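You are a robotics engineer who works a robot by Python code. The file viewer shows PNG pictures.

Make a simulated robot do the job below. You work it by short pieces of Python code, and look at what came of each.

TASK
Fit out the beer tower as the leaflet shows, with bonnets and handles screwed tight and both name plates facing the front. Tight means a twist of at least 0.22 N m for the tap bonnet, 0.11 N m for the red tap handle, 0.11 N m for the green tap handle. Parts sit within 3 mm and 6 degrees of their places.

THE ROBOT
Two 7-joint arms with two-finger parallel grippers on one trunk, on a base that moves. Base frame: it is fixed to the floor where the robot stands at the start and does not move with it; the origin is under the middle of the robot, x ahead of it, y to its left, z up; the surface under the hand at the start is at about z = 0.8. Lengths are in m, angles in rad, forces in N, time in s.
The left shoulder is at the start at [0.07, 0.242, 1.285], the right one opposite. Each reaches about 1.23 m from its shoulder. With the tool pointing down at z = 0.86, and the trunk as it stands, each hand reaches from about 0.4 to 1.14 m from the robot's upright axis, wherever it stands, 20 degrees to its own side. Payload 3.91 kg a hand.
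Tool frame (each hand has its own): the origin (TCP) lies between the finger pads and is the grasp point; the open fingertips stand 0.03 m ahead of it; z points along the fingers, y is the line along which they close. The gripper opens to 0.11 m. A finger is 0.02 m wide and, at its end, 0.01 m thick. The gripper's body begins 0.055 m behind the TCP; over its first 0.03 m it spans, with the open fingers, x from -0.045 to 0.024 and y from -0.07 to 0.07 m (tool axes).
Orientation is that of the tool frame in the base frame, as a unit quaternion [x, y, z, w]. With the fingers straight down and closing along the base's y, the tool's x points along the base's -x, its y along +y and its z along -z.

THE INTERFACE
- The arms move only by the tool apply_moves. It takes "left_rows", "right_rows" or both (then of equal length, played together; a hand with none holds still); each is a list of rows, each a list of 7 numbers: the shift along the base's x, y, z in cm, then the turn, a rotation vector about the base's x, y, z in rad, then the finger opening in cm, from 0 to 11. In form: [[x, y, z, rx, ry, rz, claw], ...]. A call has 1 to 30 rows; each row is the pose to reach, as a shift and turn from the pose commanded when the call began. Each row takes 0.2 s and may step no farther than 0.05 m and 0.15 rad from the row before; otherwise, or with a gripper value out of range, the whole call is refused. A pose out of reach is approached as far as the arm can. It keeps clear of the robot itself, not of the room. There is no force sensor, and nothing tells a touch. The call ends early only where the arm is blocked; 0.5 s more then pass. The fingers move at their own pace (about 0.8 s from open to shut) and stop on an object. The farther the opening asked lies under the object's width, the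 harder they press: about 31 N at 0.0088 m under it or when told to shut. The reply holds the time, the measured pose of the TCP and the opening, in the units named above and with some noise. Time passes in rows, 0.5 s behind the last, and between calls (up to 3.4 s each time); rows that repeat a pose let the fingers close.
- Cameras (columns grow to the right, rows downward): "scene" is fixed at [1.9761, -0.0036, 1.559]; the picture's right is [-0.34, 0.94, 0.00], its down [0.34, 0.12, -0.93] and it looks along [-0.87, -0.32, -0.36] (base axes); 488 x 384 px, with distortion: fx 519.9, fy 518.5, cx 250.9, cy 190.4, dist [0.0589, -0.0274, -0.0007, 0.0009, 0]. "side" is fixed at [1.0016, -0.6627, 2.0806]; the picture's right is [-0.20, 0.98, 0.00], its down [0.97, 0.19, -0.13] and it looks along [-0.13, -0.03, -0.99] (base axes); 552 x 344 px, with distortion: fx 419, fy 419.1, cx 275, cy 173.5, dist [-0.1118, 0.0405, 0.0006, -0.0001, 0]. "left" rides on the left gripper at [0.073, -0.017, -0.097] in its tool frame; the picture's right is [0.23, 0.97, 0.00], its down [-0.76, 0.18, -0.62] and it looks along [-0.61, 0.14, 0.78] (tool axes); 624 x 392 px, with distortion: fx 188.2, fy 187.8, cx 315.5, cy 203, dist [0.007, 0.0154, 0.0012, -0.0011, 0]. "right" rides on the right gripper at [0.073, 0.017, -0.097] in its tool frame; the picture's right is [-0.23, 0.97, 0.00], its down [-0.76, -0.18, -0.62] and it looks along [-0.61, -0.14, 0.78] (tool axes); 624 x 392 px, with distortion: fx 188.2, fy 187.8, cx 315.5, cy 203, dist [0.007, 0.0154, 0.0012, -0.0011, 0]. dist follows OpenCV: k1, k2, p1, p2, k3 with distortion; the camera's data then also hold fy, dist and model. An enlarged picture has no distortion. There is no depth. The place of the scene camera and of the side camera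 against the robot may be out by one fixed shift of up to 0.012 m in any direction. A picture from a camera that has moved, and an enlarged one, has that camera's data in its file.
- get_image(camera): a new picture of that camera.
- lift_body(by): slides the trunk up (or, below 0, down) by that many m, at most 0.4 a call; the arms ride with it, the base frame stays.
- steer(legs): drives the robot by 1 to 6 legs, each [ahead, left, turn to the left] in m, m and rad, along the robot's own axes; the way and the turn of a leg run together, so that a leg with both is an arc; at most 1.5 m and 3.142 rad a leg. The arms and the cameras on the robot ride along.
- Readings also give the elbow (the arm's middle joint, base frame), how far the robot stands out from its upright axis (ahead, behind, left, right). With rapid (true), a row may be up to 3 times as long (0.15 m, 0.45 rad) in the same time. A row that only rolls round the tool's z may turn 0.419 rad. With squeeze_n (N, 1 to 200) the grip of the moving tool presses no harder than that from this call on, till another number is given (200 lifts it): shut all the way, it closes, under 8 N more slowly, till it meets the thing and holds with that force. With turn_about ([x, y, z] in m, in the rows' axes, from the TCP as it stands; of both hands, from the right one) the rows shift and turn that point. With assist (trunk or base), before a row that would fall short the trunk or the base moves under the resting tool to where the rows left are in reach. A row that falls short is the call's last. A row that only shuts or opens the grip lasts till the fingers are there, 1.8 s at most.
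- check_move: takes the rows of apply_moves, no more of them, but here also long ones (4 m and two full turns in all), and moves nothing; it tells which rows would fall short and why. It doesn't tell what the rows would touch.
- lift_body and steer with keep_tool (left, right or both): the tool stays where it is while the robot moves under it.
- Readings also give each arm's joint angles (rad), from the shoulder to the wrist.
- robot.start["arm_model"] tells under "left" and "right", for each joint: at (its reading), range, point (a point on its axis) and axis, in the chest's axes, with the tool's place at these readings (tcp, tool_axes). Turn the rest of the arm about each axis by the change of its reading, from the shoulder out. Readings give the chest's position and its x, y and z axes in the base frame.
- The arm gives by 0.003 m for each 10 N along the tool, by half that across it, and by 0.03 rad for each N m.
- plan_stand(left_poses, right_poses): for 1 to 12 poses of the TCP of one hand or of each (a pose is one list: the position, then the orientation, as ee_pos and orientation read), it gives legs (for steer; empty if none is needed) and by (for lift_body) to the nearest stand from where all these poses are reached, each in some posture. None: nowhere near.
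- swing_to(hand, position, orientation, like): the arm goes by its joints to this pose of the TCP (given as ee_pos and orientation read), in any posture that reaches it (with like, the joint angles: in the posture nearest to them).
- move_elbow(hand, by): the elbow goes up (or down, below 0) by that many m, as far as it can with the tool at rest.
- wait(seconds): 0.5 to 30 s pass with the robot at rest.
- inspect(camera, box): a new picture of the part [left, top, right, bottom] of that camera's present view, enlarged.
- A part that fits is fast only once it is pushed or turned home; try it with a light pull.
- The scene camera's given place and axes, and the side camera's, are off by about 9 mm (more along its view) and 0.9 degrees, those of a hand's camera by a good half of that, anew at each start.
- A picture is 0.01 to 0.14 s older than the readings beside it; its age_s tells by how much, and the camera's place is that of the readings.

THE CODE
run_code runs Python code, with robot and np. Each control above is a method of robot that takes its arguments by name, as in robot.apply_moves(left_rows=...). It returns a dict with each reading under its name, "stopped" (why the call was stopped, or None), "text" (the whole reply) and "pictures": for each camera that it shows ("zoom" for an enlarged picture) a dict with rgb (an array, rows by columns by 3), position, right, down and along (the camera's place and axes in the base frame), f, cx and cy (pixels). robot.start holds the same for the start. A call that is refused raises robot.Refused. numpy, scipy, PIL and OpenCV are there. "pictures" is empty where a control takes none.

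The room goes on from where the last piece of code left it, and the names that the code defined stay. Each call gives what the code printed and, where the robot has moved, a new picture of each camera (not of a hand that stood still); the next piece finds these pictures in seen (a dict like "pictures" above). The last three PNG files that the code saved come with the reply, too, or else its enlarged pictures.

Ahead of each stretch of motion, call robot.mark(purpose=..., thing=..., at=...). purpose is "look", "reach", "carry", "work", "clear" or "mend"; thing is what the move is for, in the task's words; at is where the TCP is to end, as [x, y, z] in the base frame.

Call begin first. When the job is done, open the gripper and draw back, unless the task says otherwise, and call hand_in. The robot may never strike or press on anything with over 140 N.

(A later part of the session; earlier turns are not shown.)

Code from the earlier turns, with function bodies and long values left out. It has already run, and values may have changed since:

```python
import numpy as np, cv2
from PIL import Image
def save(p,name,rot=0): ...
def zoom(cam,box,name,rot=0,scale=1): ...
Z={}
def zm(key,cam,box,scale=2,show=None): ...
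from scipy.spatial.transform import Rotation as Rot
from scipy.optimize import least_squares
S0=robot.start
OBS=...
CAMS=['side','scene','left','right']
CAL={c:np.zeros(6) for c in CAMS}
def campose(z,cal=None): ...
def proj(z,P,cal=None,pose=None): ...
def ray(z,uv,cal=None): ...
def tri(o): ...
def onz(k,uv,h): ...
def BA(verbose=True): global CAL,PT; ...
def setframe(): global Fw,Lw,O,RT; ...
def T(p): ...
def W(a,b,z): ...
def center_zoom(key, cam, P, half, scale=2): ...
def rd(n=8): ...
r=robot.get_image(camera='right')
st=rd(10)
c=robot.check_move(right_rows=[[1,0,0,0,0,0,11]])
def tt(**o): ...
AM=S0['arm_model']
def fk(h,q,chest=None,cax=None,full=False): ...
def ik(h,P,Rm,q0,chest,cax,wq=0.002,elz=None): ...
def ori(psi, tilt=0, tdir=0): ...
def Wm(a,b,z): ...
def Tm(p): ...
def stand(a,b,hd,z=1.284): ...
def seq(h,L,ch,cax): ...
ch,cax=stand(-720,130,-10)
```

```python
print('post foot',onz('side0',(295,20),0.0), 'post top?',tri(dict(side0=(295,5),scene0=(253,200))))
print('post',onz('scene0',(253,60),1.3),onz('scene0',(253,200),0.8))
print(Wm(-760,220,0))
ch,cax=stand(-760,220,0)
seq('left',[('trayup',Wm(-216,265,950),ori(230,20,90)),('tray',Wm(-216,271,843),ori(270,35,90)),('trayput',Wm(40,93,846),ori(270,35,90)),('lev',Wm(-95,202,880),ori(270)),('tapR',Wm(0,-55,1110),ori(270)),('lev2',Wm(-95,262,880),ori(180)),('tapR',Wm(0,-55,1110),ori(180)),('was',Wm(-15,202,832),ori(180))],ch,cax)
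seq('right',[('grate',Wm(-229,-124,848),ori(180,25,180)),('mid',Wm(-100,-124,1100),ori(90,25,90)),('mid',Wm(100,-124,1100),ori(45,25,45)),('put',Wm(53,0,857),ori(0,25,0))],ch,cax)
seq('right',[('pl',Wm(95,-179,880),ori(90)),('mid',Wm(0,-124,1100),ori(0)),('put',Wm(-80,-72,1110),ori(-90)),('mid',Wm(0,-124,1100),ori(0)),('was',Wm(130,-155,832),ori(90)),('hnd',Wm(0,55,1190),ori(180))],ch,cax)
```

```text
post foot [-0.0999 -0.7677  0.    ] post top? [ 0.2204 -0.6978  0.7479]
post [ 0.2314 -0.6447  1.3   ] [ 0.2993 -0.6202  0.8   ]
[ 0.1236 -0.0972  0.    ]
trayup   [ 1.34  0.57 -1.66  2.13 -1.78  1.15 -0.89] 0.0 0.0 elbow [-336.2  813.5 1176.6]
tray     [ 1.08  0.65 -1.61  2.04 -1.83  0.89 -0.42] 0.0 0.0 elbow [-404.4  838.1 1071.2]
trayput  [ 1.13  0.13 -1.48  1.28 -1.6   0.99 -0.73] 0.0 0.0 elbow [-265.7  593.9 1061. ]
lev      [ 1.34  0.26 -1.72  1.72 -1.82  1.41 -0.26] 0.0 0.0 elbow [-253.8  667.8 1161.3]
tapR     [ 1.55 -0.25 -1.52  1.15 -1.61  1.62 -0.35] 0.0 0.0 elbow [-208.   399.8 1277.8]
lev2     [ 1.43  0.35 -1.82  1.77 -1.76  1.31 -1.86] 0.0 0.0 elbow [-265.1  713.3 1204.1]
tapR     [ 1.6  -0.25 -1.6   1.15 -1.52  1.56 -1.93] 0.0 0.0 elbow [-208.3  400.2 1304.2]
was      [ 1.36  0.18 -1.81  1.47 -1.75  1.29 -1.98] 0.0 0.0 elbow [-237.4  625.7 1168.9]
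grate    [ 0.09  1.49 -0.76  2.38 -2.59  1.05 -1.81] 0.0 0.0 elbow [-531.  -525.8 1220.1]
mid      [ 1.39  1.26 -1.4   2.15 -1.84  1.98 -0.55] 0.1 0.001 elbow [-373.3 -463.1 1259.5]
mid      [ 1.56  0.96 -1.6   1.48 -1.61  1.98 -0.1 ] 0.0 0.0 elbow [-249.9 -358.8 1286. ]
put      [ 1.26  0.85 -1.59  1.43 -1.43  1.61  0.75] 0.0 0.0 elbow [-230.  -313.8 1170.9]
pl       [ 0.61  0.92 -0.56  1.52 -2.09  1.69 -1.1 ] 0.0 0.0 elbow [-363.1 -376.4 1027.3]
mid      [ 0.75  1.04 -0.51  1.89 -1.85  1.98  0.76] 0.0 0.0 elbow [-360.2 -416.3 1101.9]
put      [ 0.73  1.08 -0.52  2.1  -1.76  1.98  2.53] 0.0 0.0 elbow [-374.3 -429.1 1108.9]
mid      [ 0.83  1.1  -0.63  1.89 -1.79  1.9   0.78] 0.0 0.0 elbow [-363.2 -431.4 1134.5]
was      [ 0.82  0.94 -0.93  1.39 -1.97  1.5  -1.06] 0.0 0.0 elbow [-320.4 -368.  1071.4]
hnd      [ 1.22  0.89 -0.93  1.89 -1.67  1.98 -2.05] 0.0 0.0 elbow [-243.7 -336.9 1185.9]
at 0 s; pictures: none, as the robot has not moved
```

```python
from PIL import ImageDraw
def toolpose(z):
    # tool pose from the camera's given place, using the mount seen at the start
    h=z['cam']; R=np.array([z['right'],z['down'],z['along']]).T; U,_,Vt=np.linalg.svd(R); R=U@Vt
    Rt=R@MNT[h][1].T; return np.array(z['position'])-Rt@MNT[h][0],Rt
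MNT={}
for h in('left','right'):
    z=S0['pictures'][h]; Rt=Rot.from_quat(S0[h+'_orientation']).as_matrix(); R=np.array([z['right'],z['down'],z['along']]).T
    U,_,Vt=np.linalg.svd(R); R=U@Vt
    MNT[h]=(Rt.T@(np.array(z['position'])-np.array(S0[h+'_ee_pos'])),Rt.T@R); print(h,MNT[h][0],'\n',MNT[h][1].T)
def mark(key,pts,name=None,col=(255,0,0)):
    z=Z[key]; s=z['scale']; im=Image.fromarray(z['rgb']); im=im.resize((int(im.width*s),int(im.height*s)),Image.BICUBIC); d=ImageDraw.Draw(im)
    for P in pts:
        P=np.asarray(P)
        if P.ndim==1:
            u,v=proj(z,P); d.line([u-5,v,u+5,v],fill=col); d.line([u,v-5,u,v+5],fill=col)
        else: d.line([tuple(x) for x in proj(z,P)],fill=col)
    im.save((name or key)+'.png')
for h,k in(('left','fl'),('right','fr')):
    z=zm(k,h,[195,110,435,260]); z['cam']=h; p,R=toolpose(z)
    P=[p+R@np.array([x,y,zz])/1000 for y in(-55,55) for x in(-10,10) for zz in (30,)]
    print(h,np.round(proj(z,np.array(P))).tolist()); mark(k,P)
```

```text
left [ 0.0714 -0.0181 -0.0966] 
 [[ 0.2264  0.974   0.0006]
 [-0.7618  0.1774 -0.623 ]
 [-0.607   0.1405  0.7822]]
right [ 0.0736  0.0173 -0.0963] 
 [[-0.2275  0.9738 -0.0007]
 [-0.7631 -0.1787 -0.6211]
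 [-0.6049 -0.1407  0.7838]]
left [[247.0, 324.0], [246.0, 196.0], [939.0, 460.0], [995.0, 358.0]]
right [[313.0, 466.0], [257.0, 364.0], [1003.0, 329.0], [1004.0, 202.0]]
at 0 s; pictures: fl.png, fr.png
```

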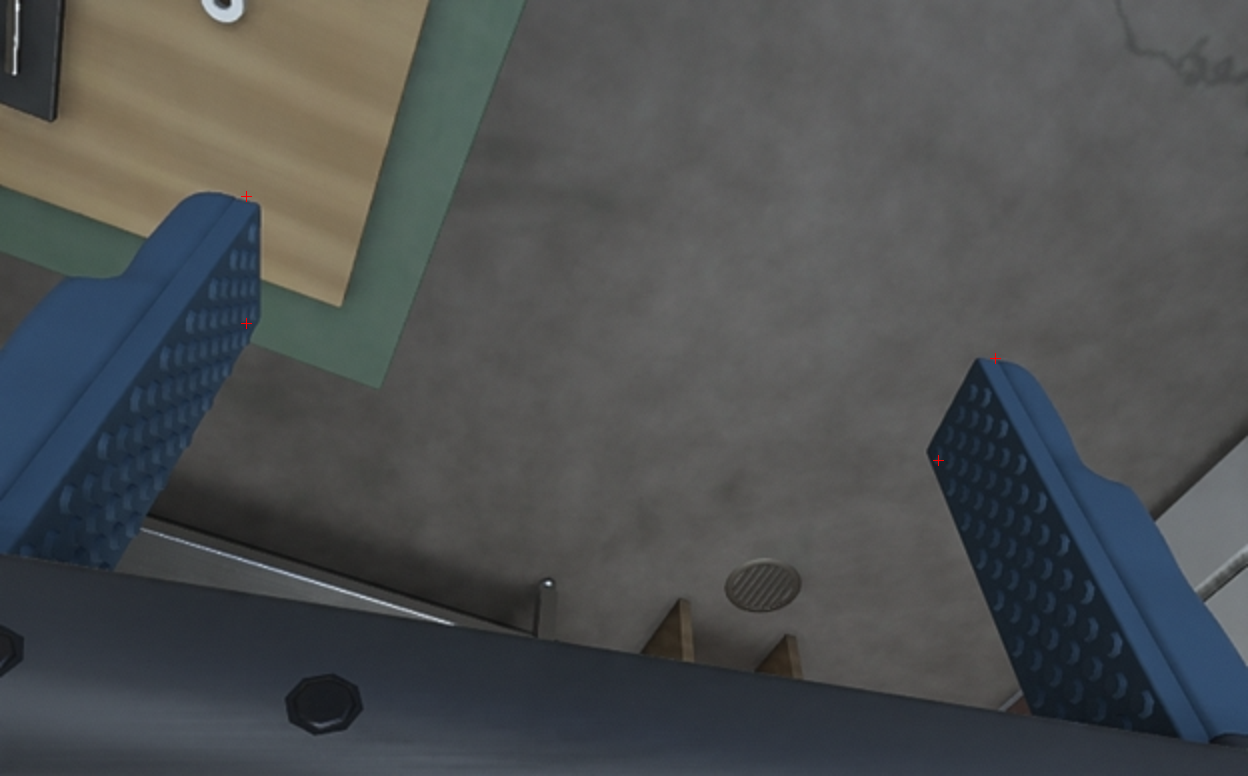

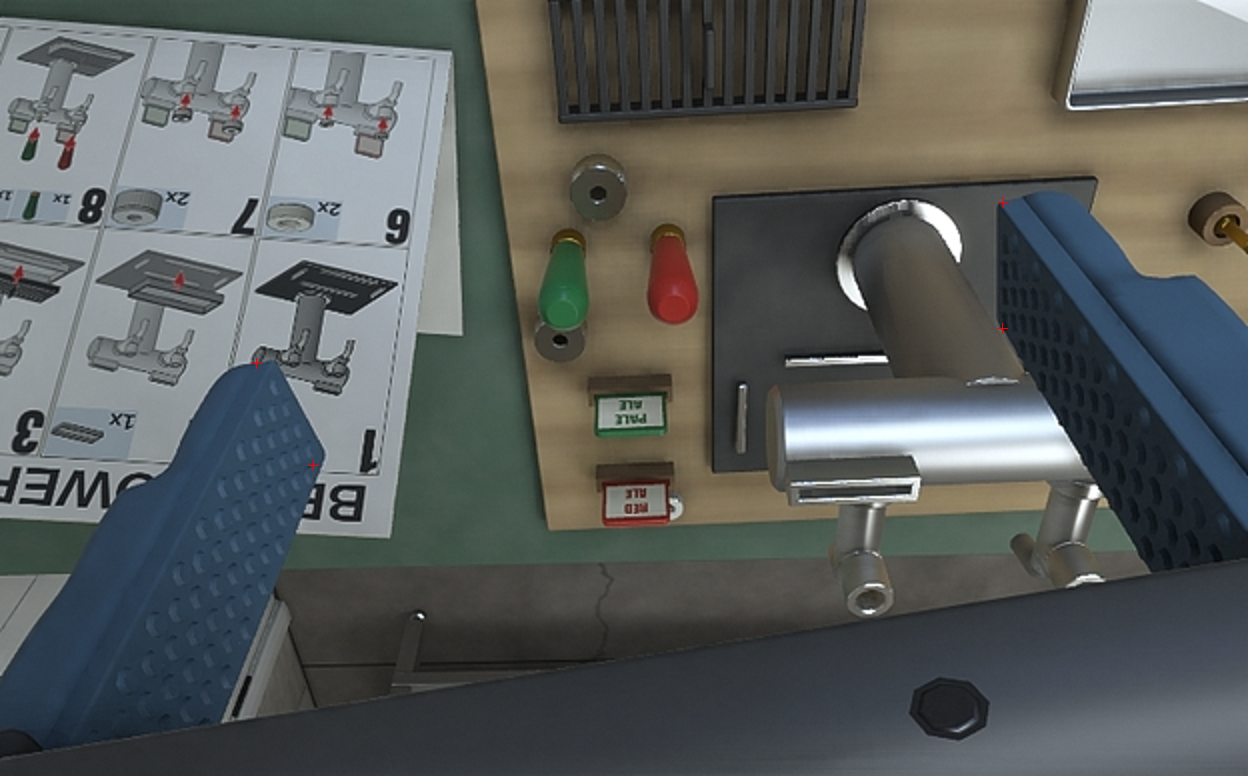

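```python
for h,sg in(('left',-1),('right',1)):
    Rc=np.array([[-sg*0.227,0.9739,0],[-0.7625,-sg*0.178,-0.622],[-0.606,-sg*0.1406,0.783]]).T; U,_,Vt=np.linalg.svd(Rc)
    MNT[h]=(np.array([0.0727,sg*0.0172,-0.0967]),U@Vt)
LOG=[]
def state(r,hands=('left','right'),show=True):
    global LAST,ME
    LAST=r; ME={}
    for h in('left','right'):
        z=dict(robot.get_image(camera=h)['pictures'][h],cam=h); p,R=toolpose(z); ME[h]=(p,R)
        pr=np.array(r[h+'_ee_pos']); Rr=Rot.from_quat(r[h+'_orientation']).as_matrix()
        LOG.append((h,pr,Rr,z['position'],np.array([z['right'],z['down'],z['along']]).T))
        if show and h in hands:
            s=f"{h}: tcp {Tm(p)} read-cam {np.round((pr-p)@R*1000,1)} {np.round(Rot.from_matrix(R.T@Rr).as_rotvec()*1000)} gap {r[h+'_finger_gap']*1000:.1f} q {np.round(r[h+'_joint angles'],2)} elbow {Tm(r[h+'_elbow'])}"
            if h in CMD: s+=f"\n   meas-cmd {np.round((p-CMD[h][0])@RT*1000,1)} rot(mrad) {np.round(Rot.from_matrix(R@CMD[h][1].T).as_rotvec()@RT*1000,1)}"
            print(s)
    if show: print('t',r['t'],'stopped',r['stopped'],'chest',r['chest position'],'base',r['robot x, y, heading'])
CMD={}
robot.mark(purpose='reach',thing='drip tray',at=[0.87,-0.14,1.307])
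r=robot.steer(legs=[[0.124,-0.097,0]]); state(r)
r=robot.lift_body(by=0.08,keep_tool='both'); state(r); print(r['text'])
```

```text
left: tcp [ -15.7  309.5 1306.7] read-cam [-1.9 -0.5 -0.6] [ 1. -2. -0.] gap 110.0 q [ 1.9   0.41 -1.58  1.67 -1.27  1.66 -1.87] elbow [-285.6  736.8 1446.3]
right: tcp [-156.1 -242.7 1305.6] read-cam [-0.2  1.5 -1. ] [-2.  0.  1.] gap 109.8 q [ 0.76  1.57 -0.28  2.12 -1.32  1.97 -2.54] elbow [-516.8 -533.9 1298.5]
t 2.4 stopped None chest [0.1355, -0.1036, 1.285] base [0.1262, -0.0965, 0.004]
left: tcp [ -15.2  309.1 1306. ] read-cam [ 0.6  1.2 -0.1] [ 1. -0. -1.] gap 110.0 q [ 1.82  0.43 -1.63  1.72 -1.35  1.58 -1.85] elbow [-282.2  747.6 1487. ]
right: tcp [-157.7 -241.  1306.1] read-cam [-2.7  0.6 -0.3] [-1.  1. -0.] gap 109.8 q [ 0.7   1.7  -0.47  2.18 -1.36  1.7  -2.59] elbow [-560.  -540.2 1425.9]
t 4.3 stopped None chest [0.1357, -0.1024, 1.3644] base [0.126, -0.0964, 0.004]
t: 4.3
left_ee_pos: [0.8718, -0.1402, 1.3062]
left_orientation: [-0.001, 1.0, 0.001, 0.0]
left_finger_gap: 0.11
left_joint angles: [1.82, 0.426, -1.628, 1.719, -1.346, 1.58, -1.852]
left_elbow: [0.6873, 0.3374, 1.487]
right_ee_pos: [0.6374, -0.657, 1.3064]
right_orientation: [0.0, 1.0, 0.001, -0.002]
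right_finger_gap: 0.1098
right_joint angles: [0.696, 1.703, -0.466, 2.178, -1.356, 1.702, -2.594]
right_elbow: [0.1858, -0.8808, 1.4259]
trunk travel left (down, up): [-0.81, 0.13]
robot x, y, heading: [0.126, -0.0964, 0.004]
stands out: [0.8, 0.27, 0.503, 0.874]
chest position: [0.1357, -0.1024, 1.3644]
chest axes: [[1.0, 0.0002, -0.0079], [-0.0002, 1.0, 0.0038], [0.0079, -0.0038, 1.0]]
at 4 s; pictures: scene, right, left, side
```

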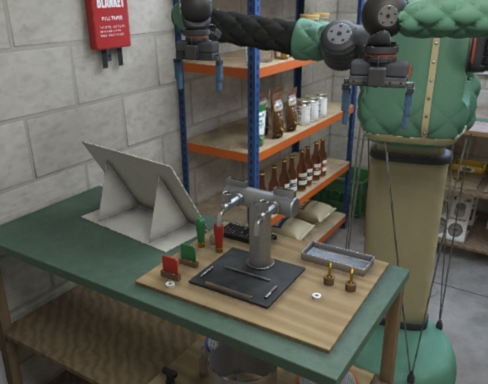

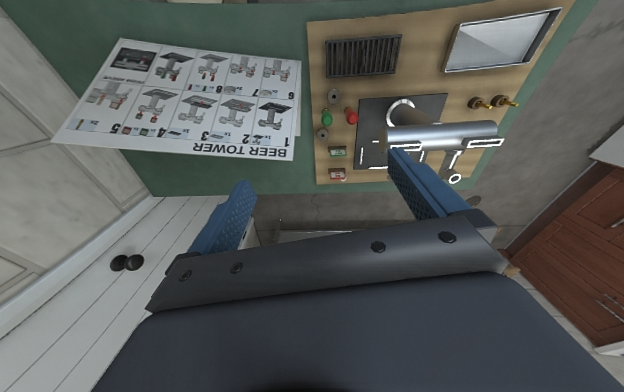

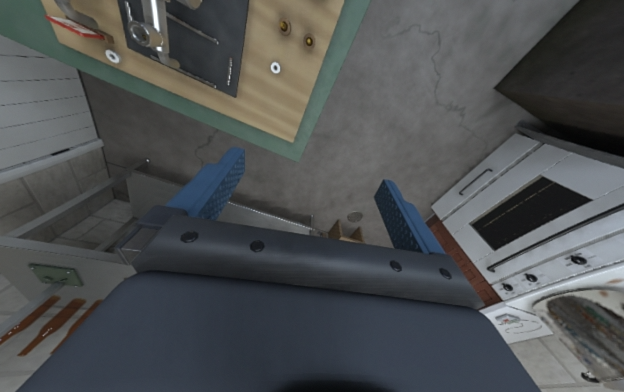

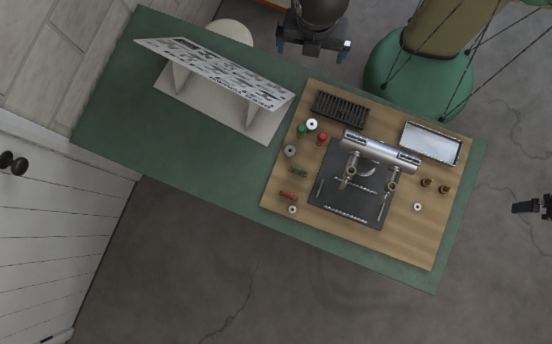

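```python
def zc(key,cam,box,pts=None):
    z=zm(key,cam,box); z['cam']=cam
    if pts is not None: mark(key,pts)
    return z
zc('r4','right',[300,80,460,190]); zc('r5','right',[430,0,580,190]); zc('l3','left',[90,0,330,110])
for k in('r4','r5','l3'):
    z=Z[k]; H,Wd=z['rgb'].shape[:2]
    print(k,{n:np.round(proj(z,P)).astype(int).tolist() for n,P in PT.items() if 0<proj(z,P)[0]<2*Wd and 0<proj(z,P)[1]<2*H})
```

```text
r4 {'tapR': [787, 711], 'tapL': [1145, 692], 'wasL': [1194, 371], 'wasR': [366, 694], 'bon1': [300, 115], 'bon2': [221, 388], 'hred': [433, 276], 'hgrn': [251, 284], 'pBR': [480, 132], 'pBL': [1096, 95], 'pFR': [440, 629], 'pFL': [928, 604], 'bFR': [177, 733], 'hR_BR': [698, 459], 'hR_BL': [922, 446], 'hR_FL': [909, 494], 'hR_FR': [691, 506], 'hL_BR': [1247, 432], 'hL_FR': [1224, 479], 'rB_R': [572, 429], 'rB_L': [892, 413], 'rF_R': [547, 620], 'rF_L': [837, 604], 'rR_B': [500, 470], 'rR_F': [489, 591], 'rL_B': [947, 447], 'rL_F': [909, 570]}
r5 {'tapR': [229, 736], 'tapL': [443, 725], 'lev1': [584, 432], 'lev2': [685, 426], 'wasL': [472, 533], 'hred': [17, 476], 'pBR': [45, 390], 'pBL': [414, 368], 'pFR': [21, 687], 'pFL': [313, 672], 'tBR': [453, 97], 'tBL': [817, 71], 'tFL': [721, 262], 'tFR': [400, 282], 'hR_BR': [176, 585], 'hR_BL': [310, 578], 'hR_FL': [302, 606], 'hR_FR': [171, 614], 'hL_BR': [504, 569], 'hL_BL': [641, 561], 'hL_FL': [625, 590], 'hL_FR': [490, 597], 'rB_R': [101, 567], 'rB_L': [292, 558], 'rF_R': [85, 682], 'rF_L': [258, 672], 'rR_B': [57, 592], 'rR_F': [51, 664], 'rL_B': [324, 578], 'rL_F': [302, 652], 'tabB': [67, 175], 'tabF': [58, 251], 'gBL': [221, 128], 'gFL': [195, 282]}
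l3 {'tapL': [263, 290], 'lev1': [991, 216], 'lev2': [1136, 299], 'wasL': [955, 439], 'wasR': [122, 410], 'pBL': [831, 19], 'pFR': [200, 360], 'pFL': [739, 599], 'tFL': [1237, 70], 'hL_FL': [439, 13], 'rB_R': [294, 132], 'rB_L': [654, 313], 'rF_R': [311, 399], 'rF_L': [632, 540], 'rR_B': [212, 144], 'rR_F': [231, 320], 'rL_B': [718, 393], 'rL_F': [699, 533]}
at 4 s; pictures: r4.png, r5.png, l3.png
```

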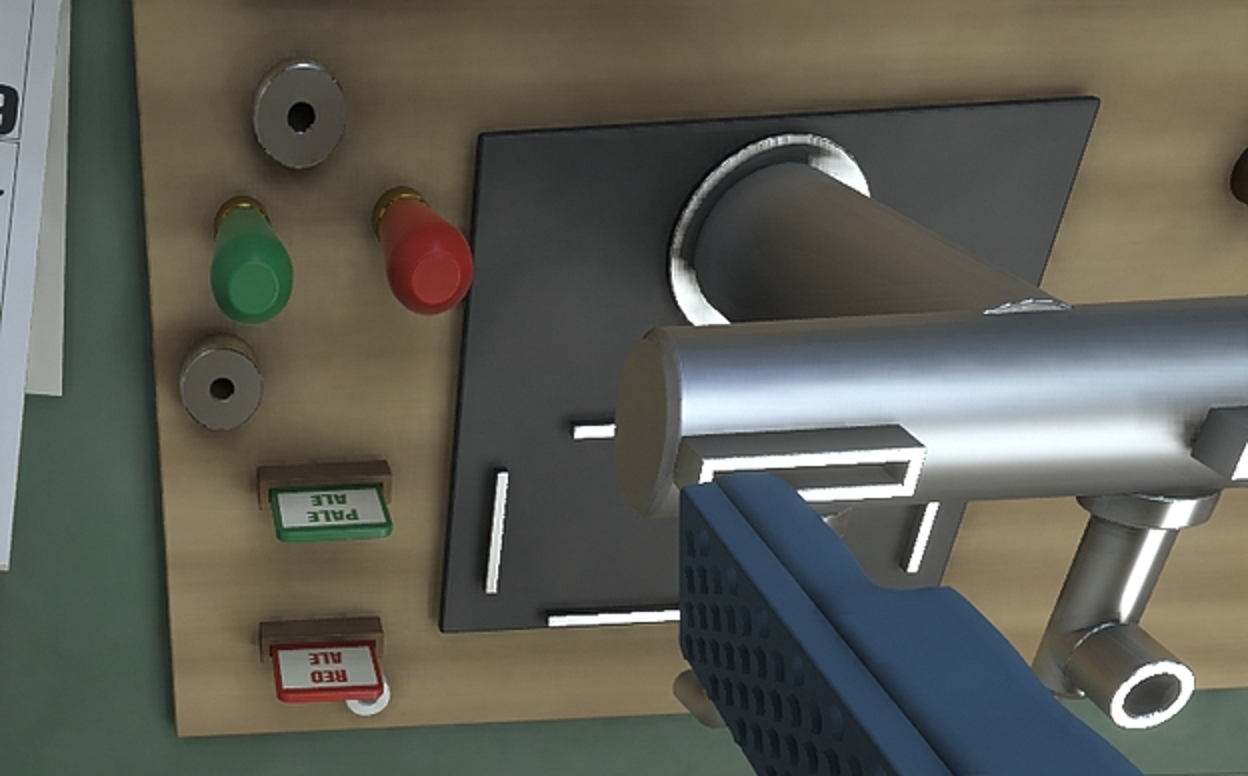

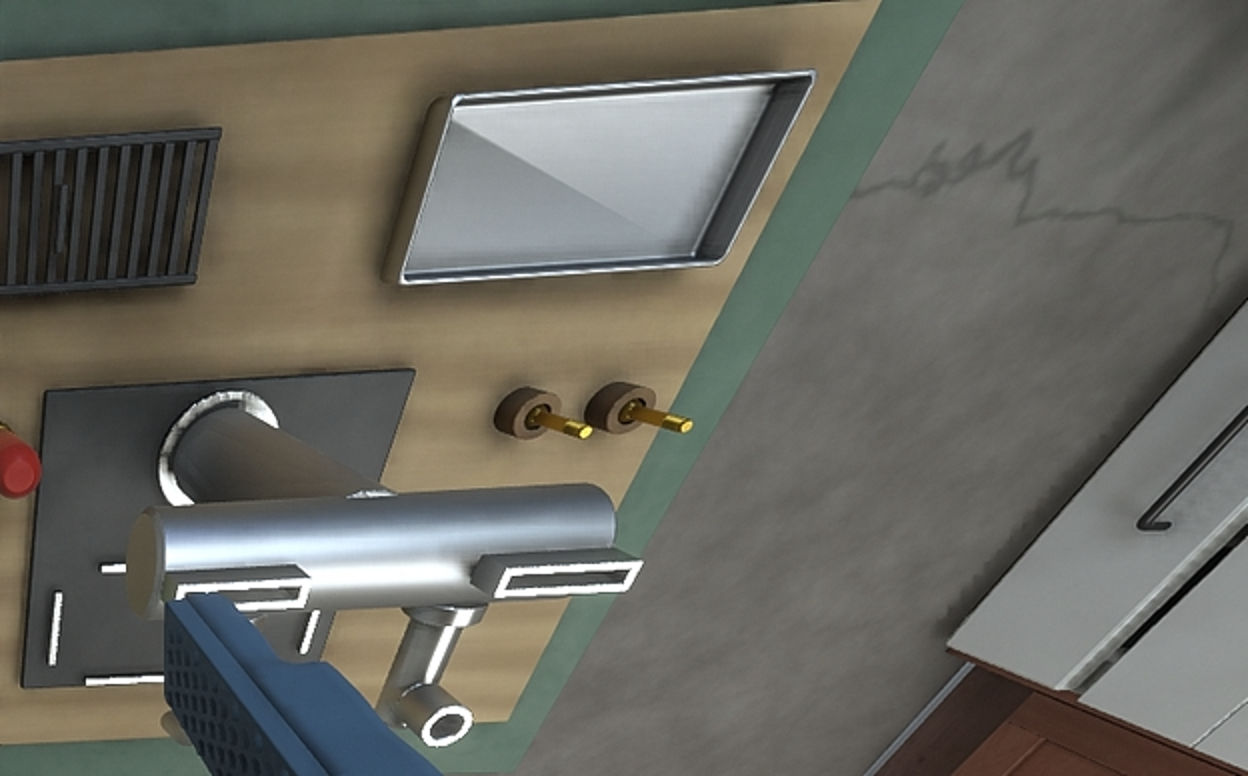

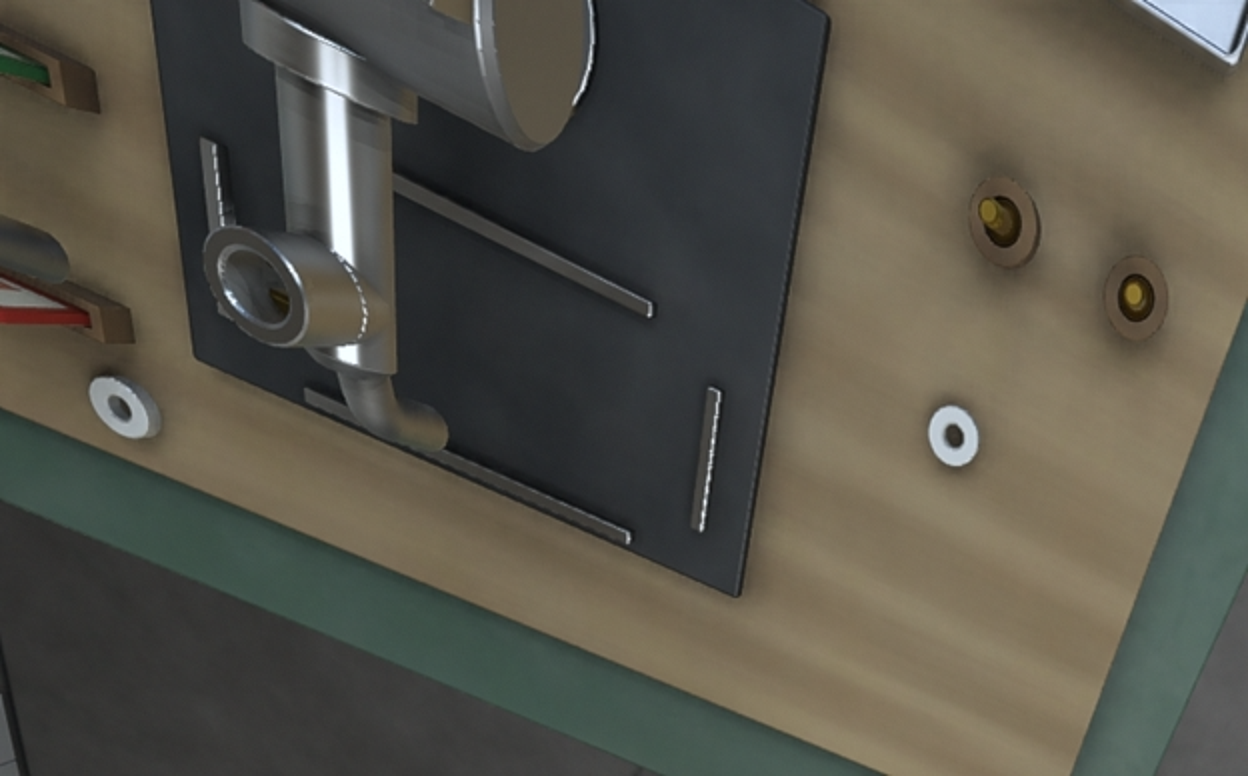

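```python
def add(k,**o):
    for n,uv in o.items(): OBS.setdefault(n,{})[k]=uv
add('r4',tapL=(1152,695),bon1=(301,117),bon2=(222,389),hred=(436,278),hgrn=(253,287),pBR=(481,134),pBL=(1099,98),pFR=(442,631),bFR=(178,737),hR_BL=(925,447),hR_FL=(912,495),rB_R=(574,432),rF_R=(549,622),rR_B=(502,473),rR_F=(491,593),rL_F=(912,571))
add('r5',tapL=(447,726),lev1=(585,433),lev2=(686,426),pBL=(414,370),hL_BL=(643,561),hL_FL=(628,590),hL_FR=(494,597),hL_BR=(508,569))
add('l3',tapL=(254,286),lev1=(989,211),lev2=(1134,294),wasL=(953,436),wasR=(120,407),pBL=(828,15),pFR=(196,357),pFL=(737,596),rB_L=(651,310),rF_R=(307,395),rF_L=(629,537),rR_B=(207,140),rL_B=(714,389),rL_F=(698,530))
add('s4',tapR=(263,246),tapL=(829,462))
add('c5',lev1=(350,206),lev2=(656,289),wasL=(163,674))
FING={'fl':[((1,-1),(260,204)),((-1,-1),(260,322)),((1,1),(977,360)),((-1,1),(927,452))],'fr':[((1,-1),(275,363)),((-1,-1),(326,454)),((1,1),(997,206)),((-1,1),(997,322))]}
STN={}
def stid(z): return (z['cam'],)+tuple(np.round(z['position'],4))+tuple(np.round(z['along'],4))
def campose(z,cal=None,stn=None):
    cal=CAL if cal is None else cal; stn=STN if stn is None else stn
    d=cal[z['cam']]
    if 'Rn' not in z:
        R=np.array([z['right'],z['down'],z['along']]).T; U,_,Vt=np.linalg.svd(R); z['Rn']=U@Vt; z['id']=stid(z)
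    R=z['Rn']; d=d+stn.get(z['id'],0)
    return np.array(z['position'])+R@d[:3], R@Rot.from_rotvec(d[3:]).as_matrix()
def BA(show=(),sp=0.0007,sr=0.0012):
    global CAL,PT,STN,FG
    names=[n for n in OBS if len(OBS[n])>1]; keys=sorted({k for n in names for k in OBS[n]})
    for k in keys: campose(Z[k])
    ids=sorted({Z[k]['id'] for k in keys if Z[k]['cam'] in('left','right')}); ns=len(ids)
    x0=np.concatenate([CAL[c] for c in CAMS]+[[.0093,.053,.030]]+[STN.get(i,np.zeros(6)) for i in ids]+[PT[n] if n in PT else tri(OBS[n]) for n in names])
    idx={k:([i for i,n in enumerate(names) if k in OBS[n]],np.array([OBS[n][k] for n in names if k in OBS[n]],float)) for k in keys}
    tp={k:toolpose(Z[k]) for k in FING}
    def un(x): return {c:x[6*i:6*i+6] for i,c in enumerate(CAMS)},x[24:27],{s:x[27+6*i:33+6*i] for i,s in enumerate(ids)},x[27+6*ns:].reshape(-1,3)
    def res(x):
        cal,fg,stn,P=un(x); r=[]
        for k in keys: r.append(((proj(Z[k],P[idx[k][0]],pose=campose(Z[k],cal,stn))-idx[k][1])/1.5).ravel())
        for k,L in FING.items():
            Q=np.array([tp[k][0]+tp[k][1]@(np.array([s[0],s[1],1])*fg) for s,_ in L]); r.append(((proj(Z[k],Q,pose=campose(Z[k],cal,{}))-np.array([u for _,u in L]))/2).ravel())
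        r.append((fg-[.0095,.054,.030])/[.001,.002,.001])
        for c in CAMS:
            s=(0.010,0.012) if c in('side','scene') else (0.003,0.006); r+=[cal[c][:3]/s[0],cal[c][3:]/s[1]]
        for s in ids: r+=[stn[s][:3]/sp,stn[s][3:]/sr]
        return np.concatenate(r)
    s=least_squares(res,x0,loss='soft_l1',f_scale=1.5,x_scale=0.001,max_nfev=30)
    CAL,FG,STN,P=un(s.x); PT=dict(zip(names,P))
    print('cost',round(s.cost,1),'fing',FG*1000)
    for c in CAMS: print(c,np.round(CAL[c]*1000,1))
    for i in ids: print(i[:4],np.round(STN[i]*1000,1))
    for n in names:
        e={k:np.round(proj(Z[k],PT[n])-uv,0).tolist() for k,uv in OBS[n].items()}
        big={k:v for k,v in e.items() if max(map(abs,v))>3}
        if n in show or big: print(n,Tm(PT[n]),big)
BA(); TH=-np.radians(10.24); setframe(); print(O)
for n in PT: print(n,Tm(PT[n]),end='; ')

def slerp(R0,R1,s): return Rot.from_rotvec(Rot.from_matrix(R1@R0.T).as_rotvec()*s).as_matrix()@R0
GAP={'left':0.11,'right':0.11}
for h in GAP: CMD[h]=ME[h]
def path(h,wps,v=0.04,w=0.13,blend=0.5,ease=True):
    # wps: list of (P,R,gap); gives poses per row on a blended path
    pts=[(CMD[h][0],CMD[h][1],GAP[h])]+[(np.asarray(p),R,g) for p,R,g in wps]
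    D=[]
    for (p0,R0,g0),(p1,R1,g1) in zip(pts,pts[1:]):
        n=max(np.linalg.norm(p1-p0)/v,Rot.from_matrix(R1@R0.T).magnitude()/w,0.3); m=int(np.ceil(n*20))
        for s in np.arange(m)/m: D.append((p0+(p1-p0)*s,slerp(R0,R1,s),g0+(g1-g0)*s))
    D.append(pts[-1]); N=len(D)
    P=np.array([d[0] for d in D]); Q=Rot.from_matrix([d[1] for d in D]).as_quat(); G=np.array([d[2] for d in D])
    for i in range(1,N):
        if Q[i]@Q[i-1]<0: Q[i]=-Q[i]
    k=int(20*blend*2)
    X=np.c_[P,Q,G]; X=np.r_[np.repeat(X[:1],2*k,0),X,np.repeat(X[-1:],2*k,0)]
    X=np.array([np.convolve(X[:,j],np.ones(2*k+1)/(2*k+1),'valid') for j in range(8)]).T
    n=int(np.ceil((len(X)-1)/20)); I=np.round(np.linspace(0,len(X)-1,n+1)).astype(int)[1:]
    return [(X[i,:3],Rot.from_quat(X[i,3:7]).as_matrix(),X[i,7]) for i in I]
def torows(h,poses):
    p0,R0=CMD[h]; rows=[]; prev=np.zeros(3)
    for p,R,g in poses:
        rv=Rot.from_matrix(R@R0.T).as_rotvec(); a=np.linalg.norm(rv)
        if a>1.5:
            alt=rv/a*(a-2*np.pi)
            if np.linalg.norm(alt-prev)<np.linalg.norm(rv-prev): rv=alt
        prev=rv; rows.append([float(x) for x in np.r_[(p-p0)*100,rv,np.clip(g*100,0,11)]])
    return rows
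def run(left=None,right=None,show=True,**kw):
    J={h:list(x) for h,x in(('left',left),('right',right)) if x}
    n=max(len(x) for x in J.values())
    for h in J: J[h]+=[J[h][-1]]*(n-len(J[h]))
    nc=int(np.ceil(n/30)); sz=int(np.ceil(n/nc))
    for i in range(0,n,sz):
        r=robot.apply_moves(**{h+'_rows':torows(h,J[h][i:i+sz]) for h in J},**kw)
        if r['stopped']: print('STOPPED',r['stopped'],r['text']); state(r,J.keys()); return r
        for h in J: e=J[h][i:i+sz][-1]; CMD[h]=(e[0],e[1]); GAP[h]=e[2]
    state(r,J.keys(),show); return r
def chk(h,poses):
    rows=torows(h,poses); 
    if len(rows)>30: rows=[rows[i] for i in np.round(np.linspace(0,len(rows)-1,30)).astype(int)]
    print(len(poses),'rows:',robot.check_move(**{h+'_rows':rows})['text'])
def tip(a,b,z,R): return Wm(a,b,z)-R[:,2]*0.030
```

```text
cost 47.9 fing [ 9.1441 53.1483 30.0175]
side [-0.5  1.1 -2.9  0.6  0.1 10.1]
scene [ -9.2   4.6   8.4 -10.4   0.5   3.1]
left [ 0.4  0.2 -0.7 -4.8  1.7 -1.8]
right [-1.   0.   0.2 -3.8 -1.4  5.7]
('left', np.float64(0.676), np.float64(-0.0599), np.float64(1.4036)) [-0.1 -0.4 -0.4  0.2  0.1 -0.1]
('left', np.float64(0.7997), np.float64(-0.159), np.float64(1.4027)) [ 0.4 -0.   0.4 -0.2  0.   0.2]
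('right', np.float64(0.4379), np.float64(-0.543), np.float64(1.4039)) [ 0.3  0.3 -0.1 -1.3  0.3 -0.2]
('right', np.float64(0.5623), np.float64(-0.6404), np.float64(1.403)) [-0.3  0.2  0.1  0.9 -0.4  0.7]
tapL [   0.6   54.4 1045.6] {'l2': [-1.0, 5.0]}
[ 0.8329 -0.4493  0.    ]
tapR [  -0.1  -55.3 1045.9]; tapL [   0.1   55.3 1045.6]; lev1 [-94.4 202.5 868.5]; lev2 [-94.3 262.7 868.3]; wasL [-14.3 202.1 810.8]; wasR [ 129.4 -154.8  811.4]; bon1 [-137.5 -191.5  824.3]; bon2 [ -35.5 -225.   823.7]; hred [ -95.7 -149.   897.3]; hgrn [ -96.4 -214.3  896.7]; pBR [-125.3 -119.3  810.1]; pBL [-124.3  119.9  810.1]; pFR [  94.2 -119.7  810.9]; pFL [ 94.5 119.3 810.6]; bBL [-283.5  307.6  801.2]; bFR [ 154.6 -253.8  801.3]; bBR [-285.5 -252.7  801.6]; tBR [-256.    84.2  824.7]; tBL [-255.6  271.9  825.3]; tFL [-173.4  271.4  825.8]; tFR [-174.2   84.7  826.5]; hR_BR [ -86.7 -101.3 1052.5]; hR_BL [ -87.2  -42.2 1053.1]; hR_FL [ -74.1  -42.2 1053.9]; hR_FR [ -73.6 -101.1 1053.1]; hL_BR [ -86.4   43.5 1053.6]; hL_BL [ -86.6  102.5 1053.5]; hL_FL [ -73.4  102.5 1053.7]; hL_FR [ -73.4   43.3 1053.2]; rB_R [ -6.5 -69.5 819.1]; rB_L [ -6.4  70.  820.1]; rF_R [ 87.4 -69.8 819.7]; rF_L [ 86.8  69.4 819.8]; rR_B [ 10.5 -99.8 819.6]; rR_F [ 70.1 -99.3 820. ]; rL_B [ 11.1  99.3 819.4]; rL_F [ 70.6  99.3 819.9]; tabB [-235.  -124.8  850.5]; tabF [-201.4 -123.3  837.2]; gBR [-250.4 -210.7  819.6]; gBL [-250.2  -35.8  819.9]; gFR [-180.  -211.5  816.9]; gFL [-180.5  -36.   820.4];
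at 4 s; pictures: none, as the robot has not moved
```

```python
Rtr=ori(270,35,90)
g=tip(-214.8,252,811.5,Rtr)
pre=g+[0,0,0.055]
pl=path('left',[(pre+[0,0,0.08],Rtr,0.102),(pre,Rtr,0.102)]); chk('left',pl)
robot.mark(purpose='reach',thing='drip tray',at=g.tolist())
r=run(left=pl)
zc('l4','left',[150,20,480,260])
print({n:np.round(proj(Z['l4'],PT[n])).tolist() for n in('tBR','tBL','tFL','tFR','lev1','lev2')})
```

```text
16 rows: every row is in reach
left: tcp [-216.   272.1  893.1] read-cam [ 1.9 -0.1 -1.2] [-1. -2. -0.] gap 102.4 q [ 1.23  0.64 -1.84  2.05 -1.85  0.71 -0.35] elbow [-368.7  837.  1204.3]
   meas-cmd [-1.2  2.9  2. ] rot(mrad) [ 2.9 -0.6  0.9]
t 8.5 stopped None chest [0.1328, -0.1007, 1.3661] base [0.126, -0.0964, 0.004]
{'tBR': [841.0, -22.0], 'tBL': [717.0, 588.0], 'tFL': [455.0, 536.0], 'tFR': [574.0, -120.0], 'lev1': [93.0, 129.0], 'lev2': [52.0, 421.0]}
at 9 s; pictures: scene, left, side, l4.png
```

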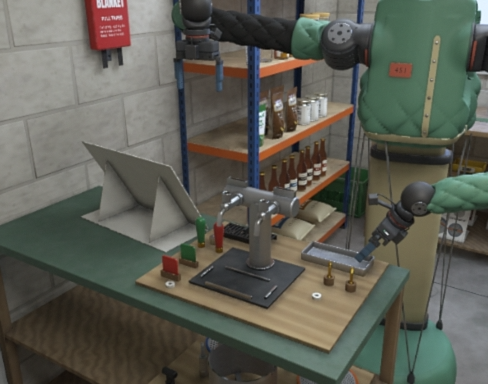

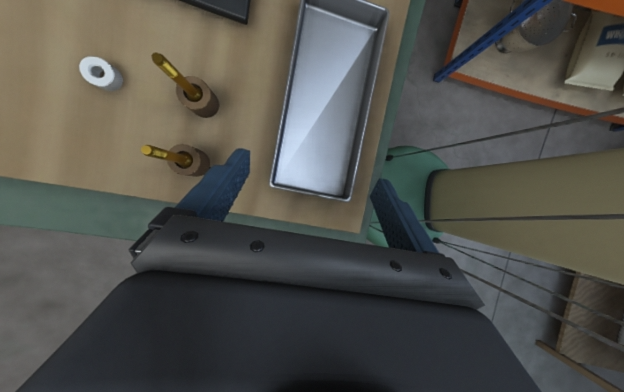

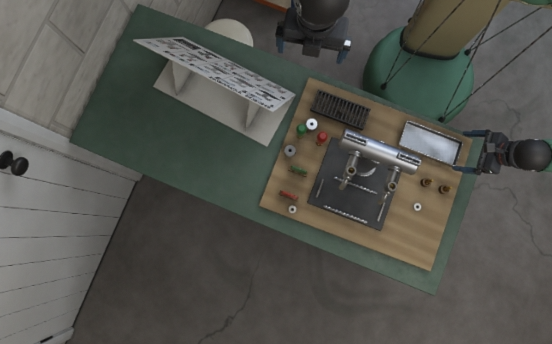

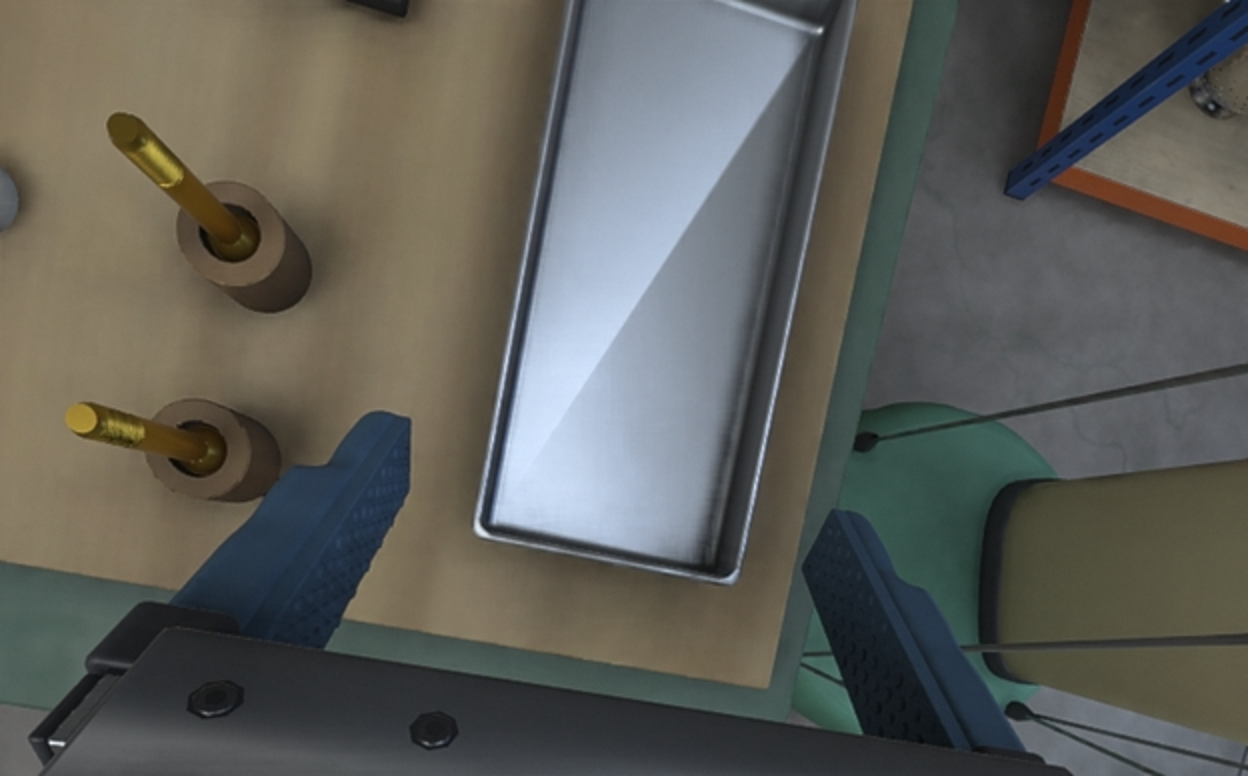

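```python
def fingers(h,pose=None,gap=None):
    p,R=ME[h] if pose is None else pose; g=(LAST[h+'_finger_gap'] if gap is None else gap)/2-0.0018
    return [np.array([p+R@np.array([x,s*g,z]) for x,z in((-.0092,-.02),(-.0092,.03),(.0092,.03),(.0092,-.02))]) for s in(-1,1)]
state(LAST,['left'])
center_zoom('s5','side',ME['left'][0],50); mark('s5',fingers('left'))
center_zoom('c6','scene',ME['left'][0],45); mark('c6',fingers('left'))
zc('l5','left',[60,0,420,230]); mark('l5',[PT[n] for n in('tBR','tBL','tFL','tFR','lev1','lev2','wasL','pBL')]+fingers('left'))
print(Z['l4']['position'],Z['l5']['position'],Z['l4']['age_s'])
```

```text
left: tcp [-216.   272.1  893.1] read-cam [ 1.9 -0.1 -1.2] [-1. -2. -0.] gap 102.4 q [ 1.23  0.64 -1.84  2.05 -1.85  0.71 -0.35] elbow [-368.7  837.  1204.3]
   meas-cmd [-1.2  2.9  2. ] rot(mrad) [ 2.9 -0.6  0.9]
t 8.5 stopped None chest [0.1328, -0.1007, 1.3661] base [0.126, -0.0964, 0.004]
[ 0.6847 -0.1505  1.014 ] [ 0.6847 -0.1505  1.014 ] 0.041
at 9 s; pictures: s5.png, c6.png, l5.png
```

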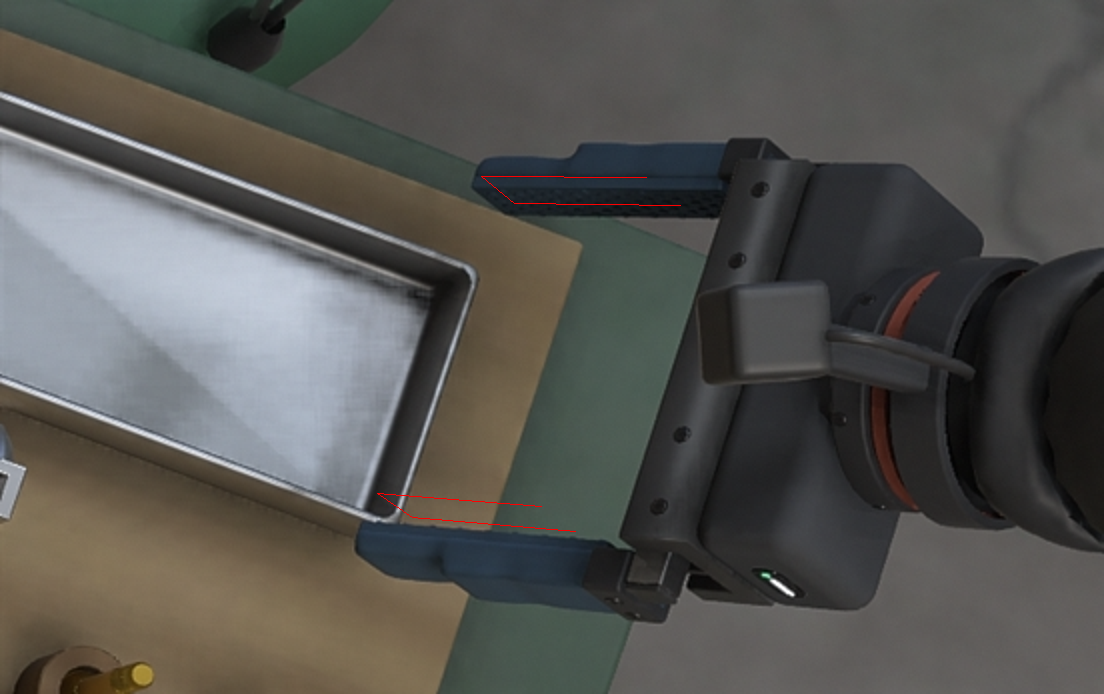

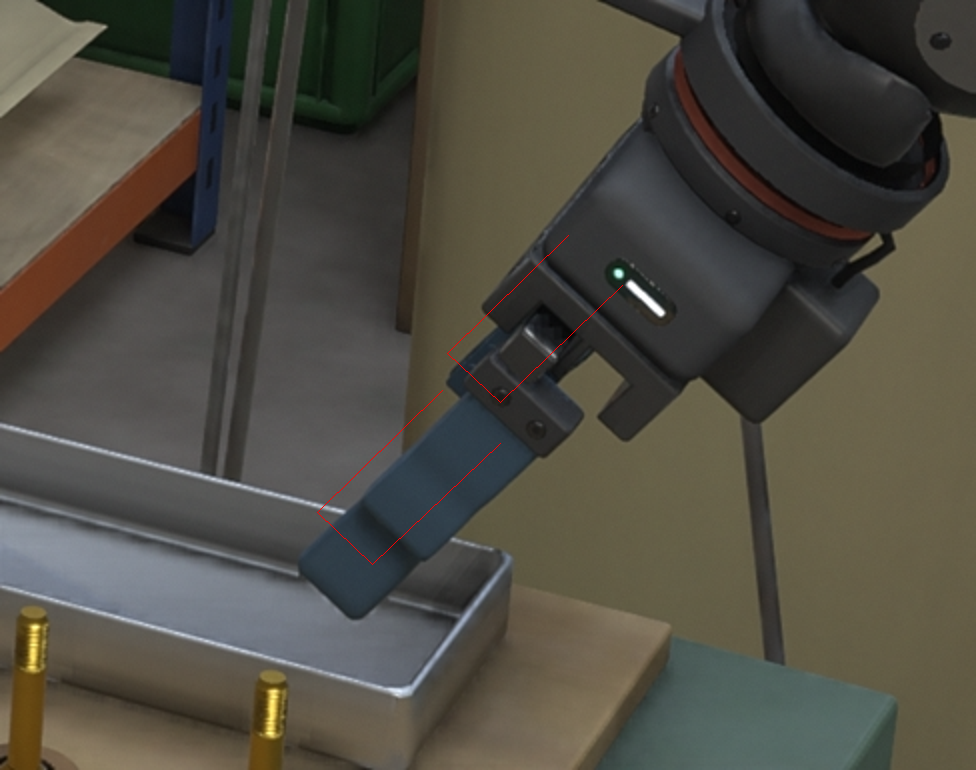

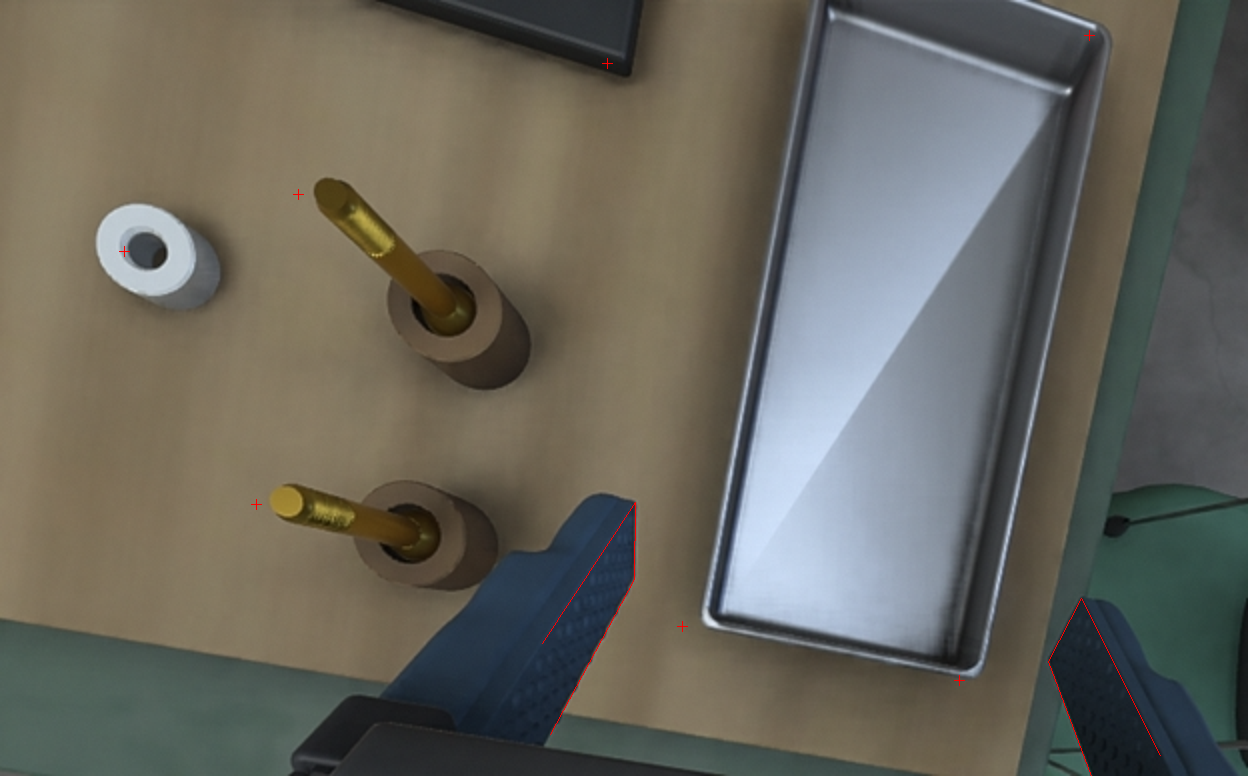

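```python
add('l5',wasL=(143,249),lev1=(331,194),lev2=(287,500),tFL=(705,624),tBL=(977,674),tBR=(1107,31),pBL=(628,71))
TOBS=[('s5','l5',(.0092,.0494,.03),(472,187)),('s5','l5',(-.0092,.0494,.03),(507,216)),('s5','l5',(.0092,-.0494,.03),(361,523)),('c6','l5',(.0092,.0494,.03),(447,382))]
def toolpose2(z,stn=None):
    p,R=campose(z,{z['cam']:np.zeros(6)},stn); h=z['cam']; Rt=R@MNT[h][1].T; return p-Rt@MNT[h][0],Rt
def BA(show=(),sp=0.0007,sr=0.0012,quiet=False):
    global CAL,PT,STN,FG
    names=[n for n in OBS if len(OBS[n])>1]; keys=sorted({k for n in names for k in OBS[n]})
    for k in keys+[t[1] for t in TOBS]: campose(Z[k])
    ids=sorted({Z[k]['id'] for k in keys+[t[1] for t in TOBS] if Z[k]['cam'] in('left','right')}); ns=len(ids)
    x0=np.concatenate([CAL[c] for c in CAMS]+[[.0093,.053,.030]]+[STN.get(i,np.zeros(6)) for i in ids]+[PT[n] if n in PT else tri(OBS[n]) for n in names])
    idx={k:([i for i,n in enumerate(names) if k in OBS[n]],np.array([OBS[n][k] for n in names if k in OBS[n]],float)) for k in keys}
    tp={k:toolpose(Z[k]) for k in FING}
    def un(x): return {c:x[6*i:6*i+6] for i,c in enumerate(CAMS)},x[24:27],{s:x[27+6*i:33+6*i] for i,s in enumerate(ids)},x[27+6*ns:].reshape(-1,3)
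    def res(x):
        cal,fg,stn,P=un(x); r=[]
        for k in keys: r.append(((proj(Z[k],P[idx[k][0]],pose=campose(Z[k],cal,stn))-idx[k][1])/1.5).ravel())
        for k,L in FING.items():
            Q=np.array([tp[k][0]+tp[k][1]@(np.array([s[0],s[1],1])*fg) for s,_ in L]); r.append(((proj(Z[k],Q,pose=campose(Z[k],cal,{}))-np.array([u for _,u in L]))/2).ravel())
        for k,kh,pt,uv in TOBS:
            p,R=toolpose2(Z[kh],stn); r.append((proj(Z[k],p+R@np.array(pt),pose=campose(Z[k],cal,stn))-uv)/2.5)
        r.append((fg-[.0095,.054,.030])/[.001,.002,.001])
        for c in CAMS:
            s=(0.010,0.012) if c in('side','scene') else (0.003,0.006); r+=[cal[c][:3]/s[0],cal[c][3:]/s[1]]
        for s in ids: r+=[stn[s][:3]/sp,stn[s][3:]/sr]
        return np.concatenate(r)
    s=least_squares(res,x0,loss='soft_l1',f_scale=2,x_scale=0.001,max_nfev=30)
    CAL,FG,STN,P=un(s.x); PT=dict(zip(names,P))
    print('cost',round(s.cost,1),'fing',FG*1000)
    for c in CAMS: print(c,np.round(CAL[c]*1000,1))
    if not quiet:
      for i in ids: print(i[0],np.round(i[1:4],3),np.round(STN[i]*1000,1))
    for n in names:
        e={k:np.round(proj(Z[k],PT[n])-uv,0).tolist() for k,uv in OBS[n].items()}
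        big={k:v for k,v in e.items() if max(map(abs,v))>3}
        if n in show or big: print(n,Tm(PT[n]),big)
    for k,kh,pt,uv in TOBS:
        p,R=toolpose2(Z[kh]); e=proj(Z[k],p+R@np.array(pt))-uv
        if abs(e).max()>3: print('tool',k,np.round(e))
BA(show=('tapR','tapL','tBL','tFL','pBL','pFR','lev1'))
```

```text
cost 81.1 fing [ 9.4502 55.0343 29.7075]
side [ 0.3 -1.  -4.5  2.8  0.9 10.1]
scene [-7.7  2.2 13.6 -7.7  0.5  1.8]
left [ 0.1  1.6 -6.1 -2.2  2.8 -0.6]
right [-1.1  1.3 -5.1 -1.3 -1.4  5.2]
left [ 0.676 -0.06   1.404] [-0.2 -0.6 -0.4  0.4  0.1 -0.5]
left [ 0.685 -0.15   1.014] [-0.4  0.2 -0.3 -0.1  0.   0.4]
left [ 0.8   -0.159  1.403] [ 0.5 -0.4  0.3 -0.1  0.   0.4]
right [ 0.438 -0.543  1.404] [ 0.2  0.5 -0.1 -1.4  0.3 -0.2]
right [ 0.562 -0.64   1.403] [-0.2  0.1  0.2  1.1 -0.4  0.7]
tapR [  -4.1  -55.5 1050.9] {}
tapL [  -3.8   54.7 1050.7] {'l2': [-1.0, 5.0]}
lev1 [-98.6 201.5 874.2] {}
pBL [-128.7  119.3  815.3] {'c3': [2.0, 4.0]}
pFR [  89.4 -119.8  816.4] {}
tBL [-259.5  270.4  831.7] {}
tFL [-177.9  270.2  831.7] {}
tool s5 [0. 9.]
tool s5 [-1.  6.]
tool s5 [  8. -11.]
at 9 s; pictures: none, as the robot has not moved
```

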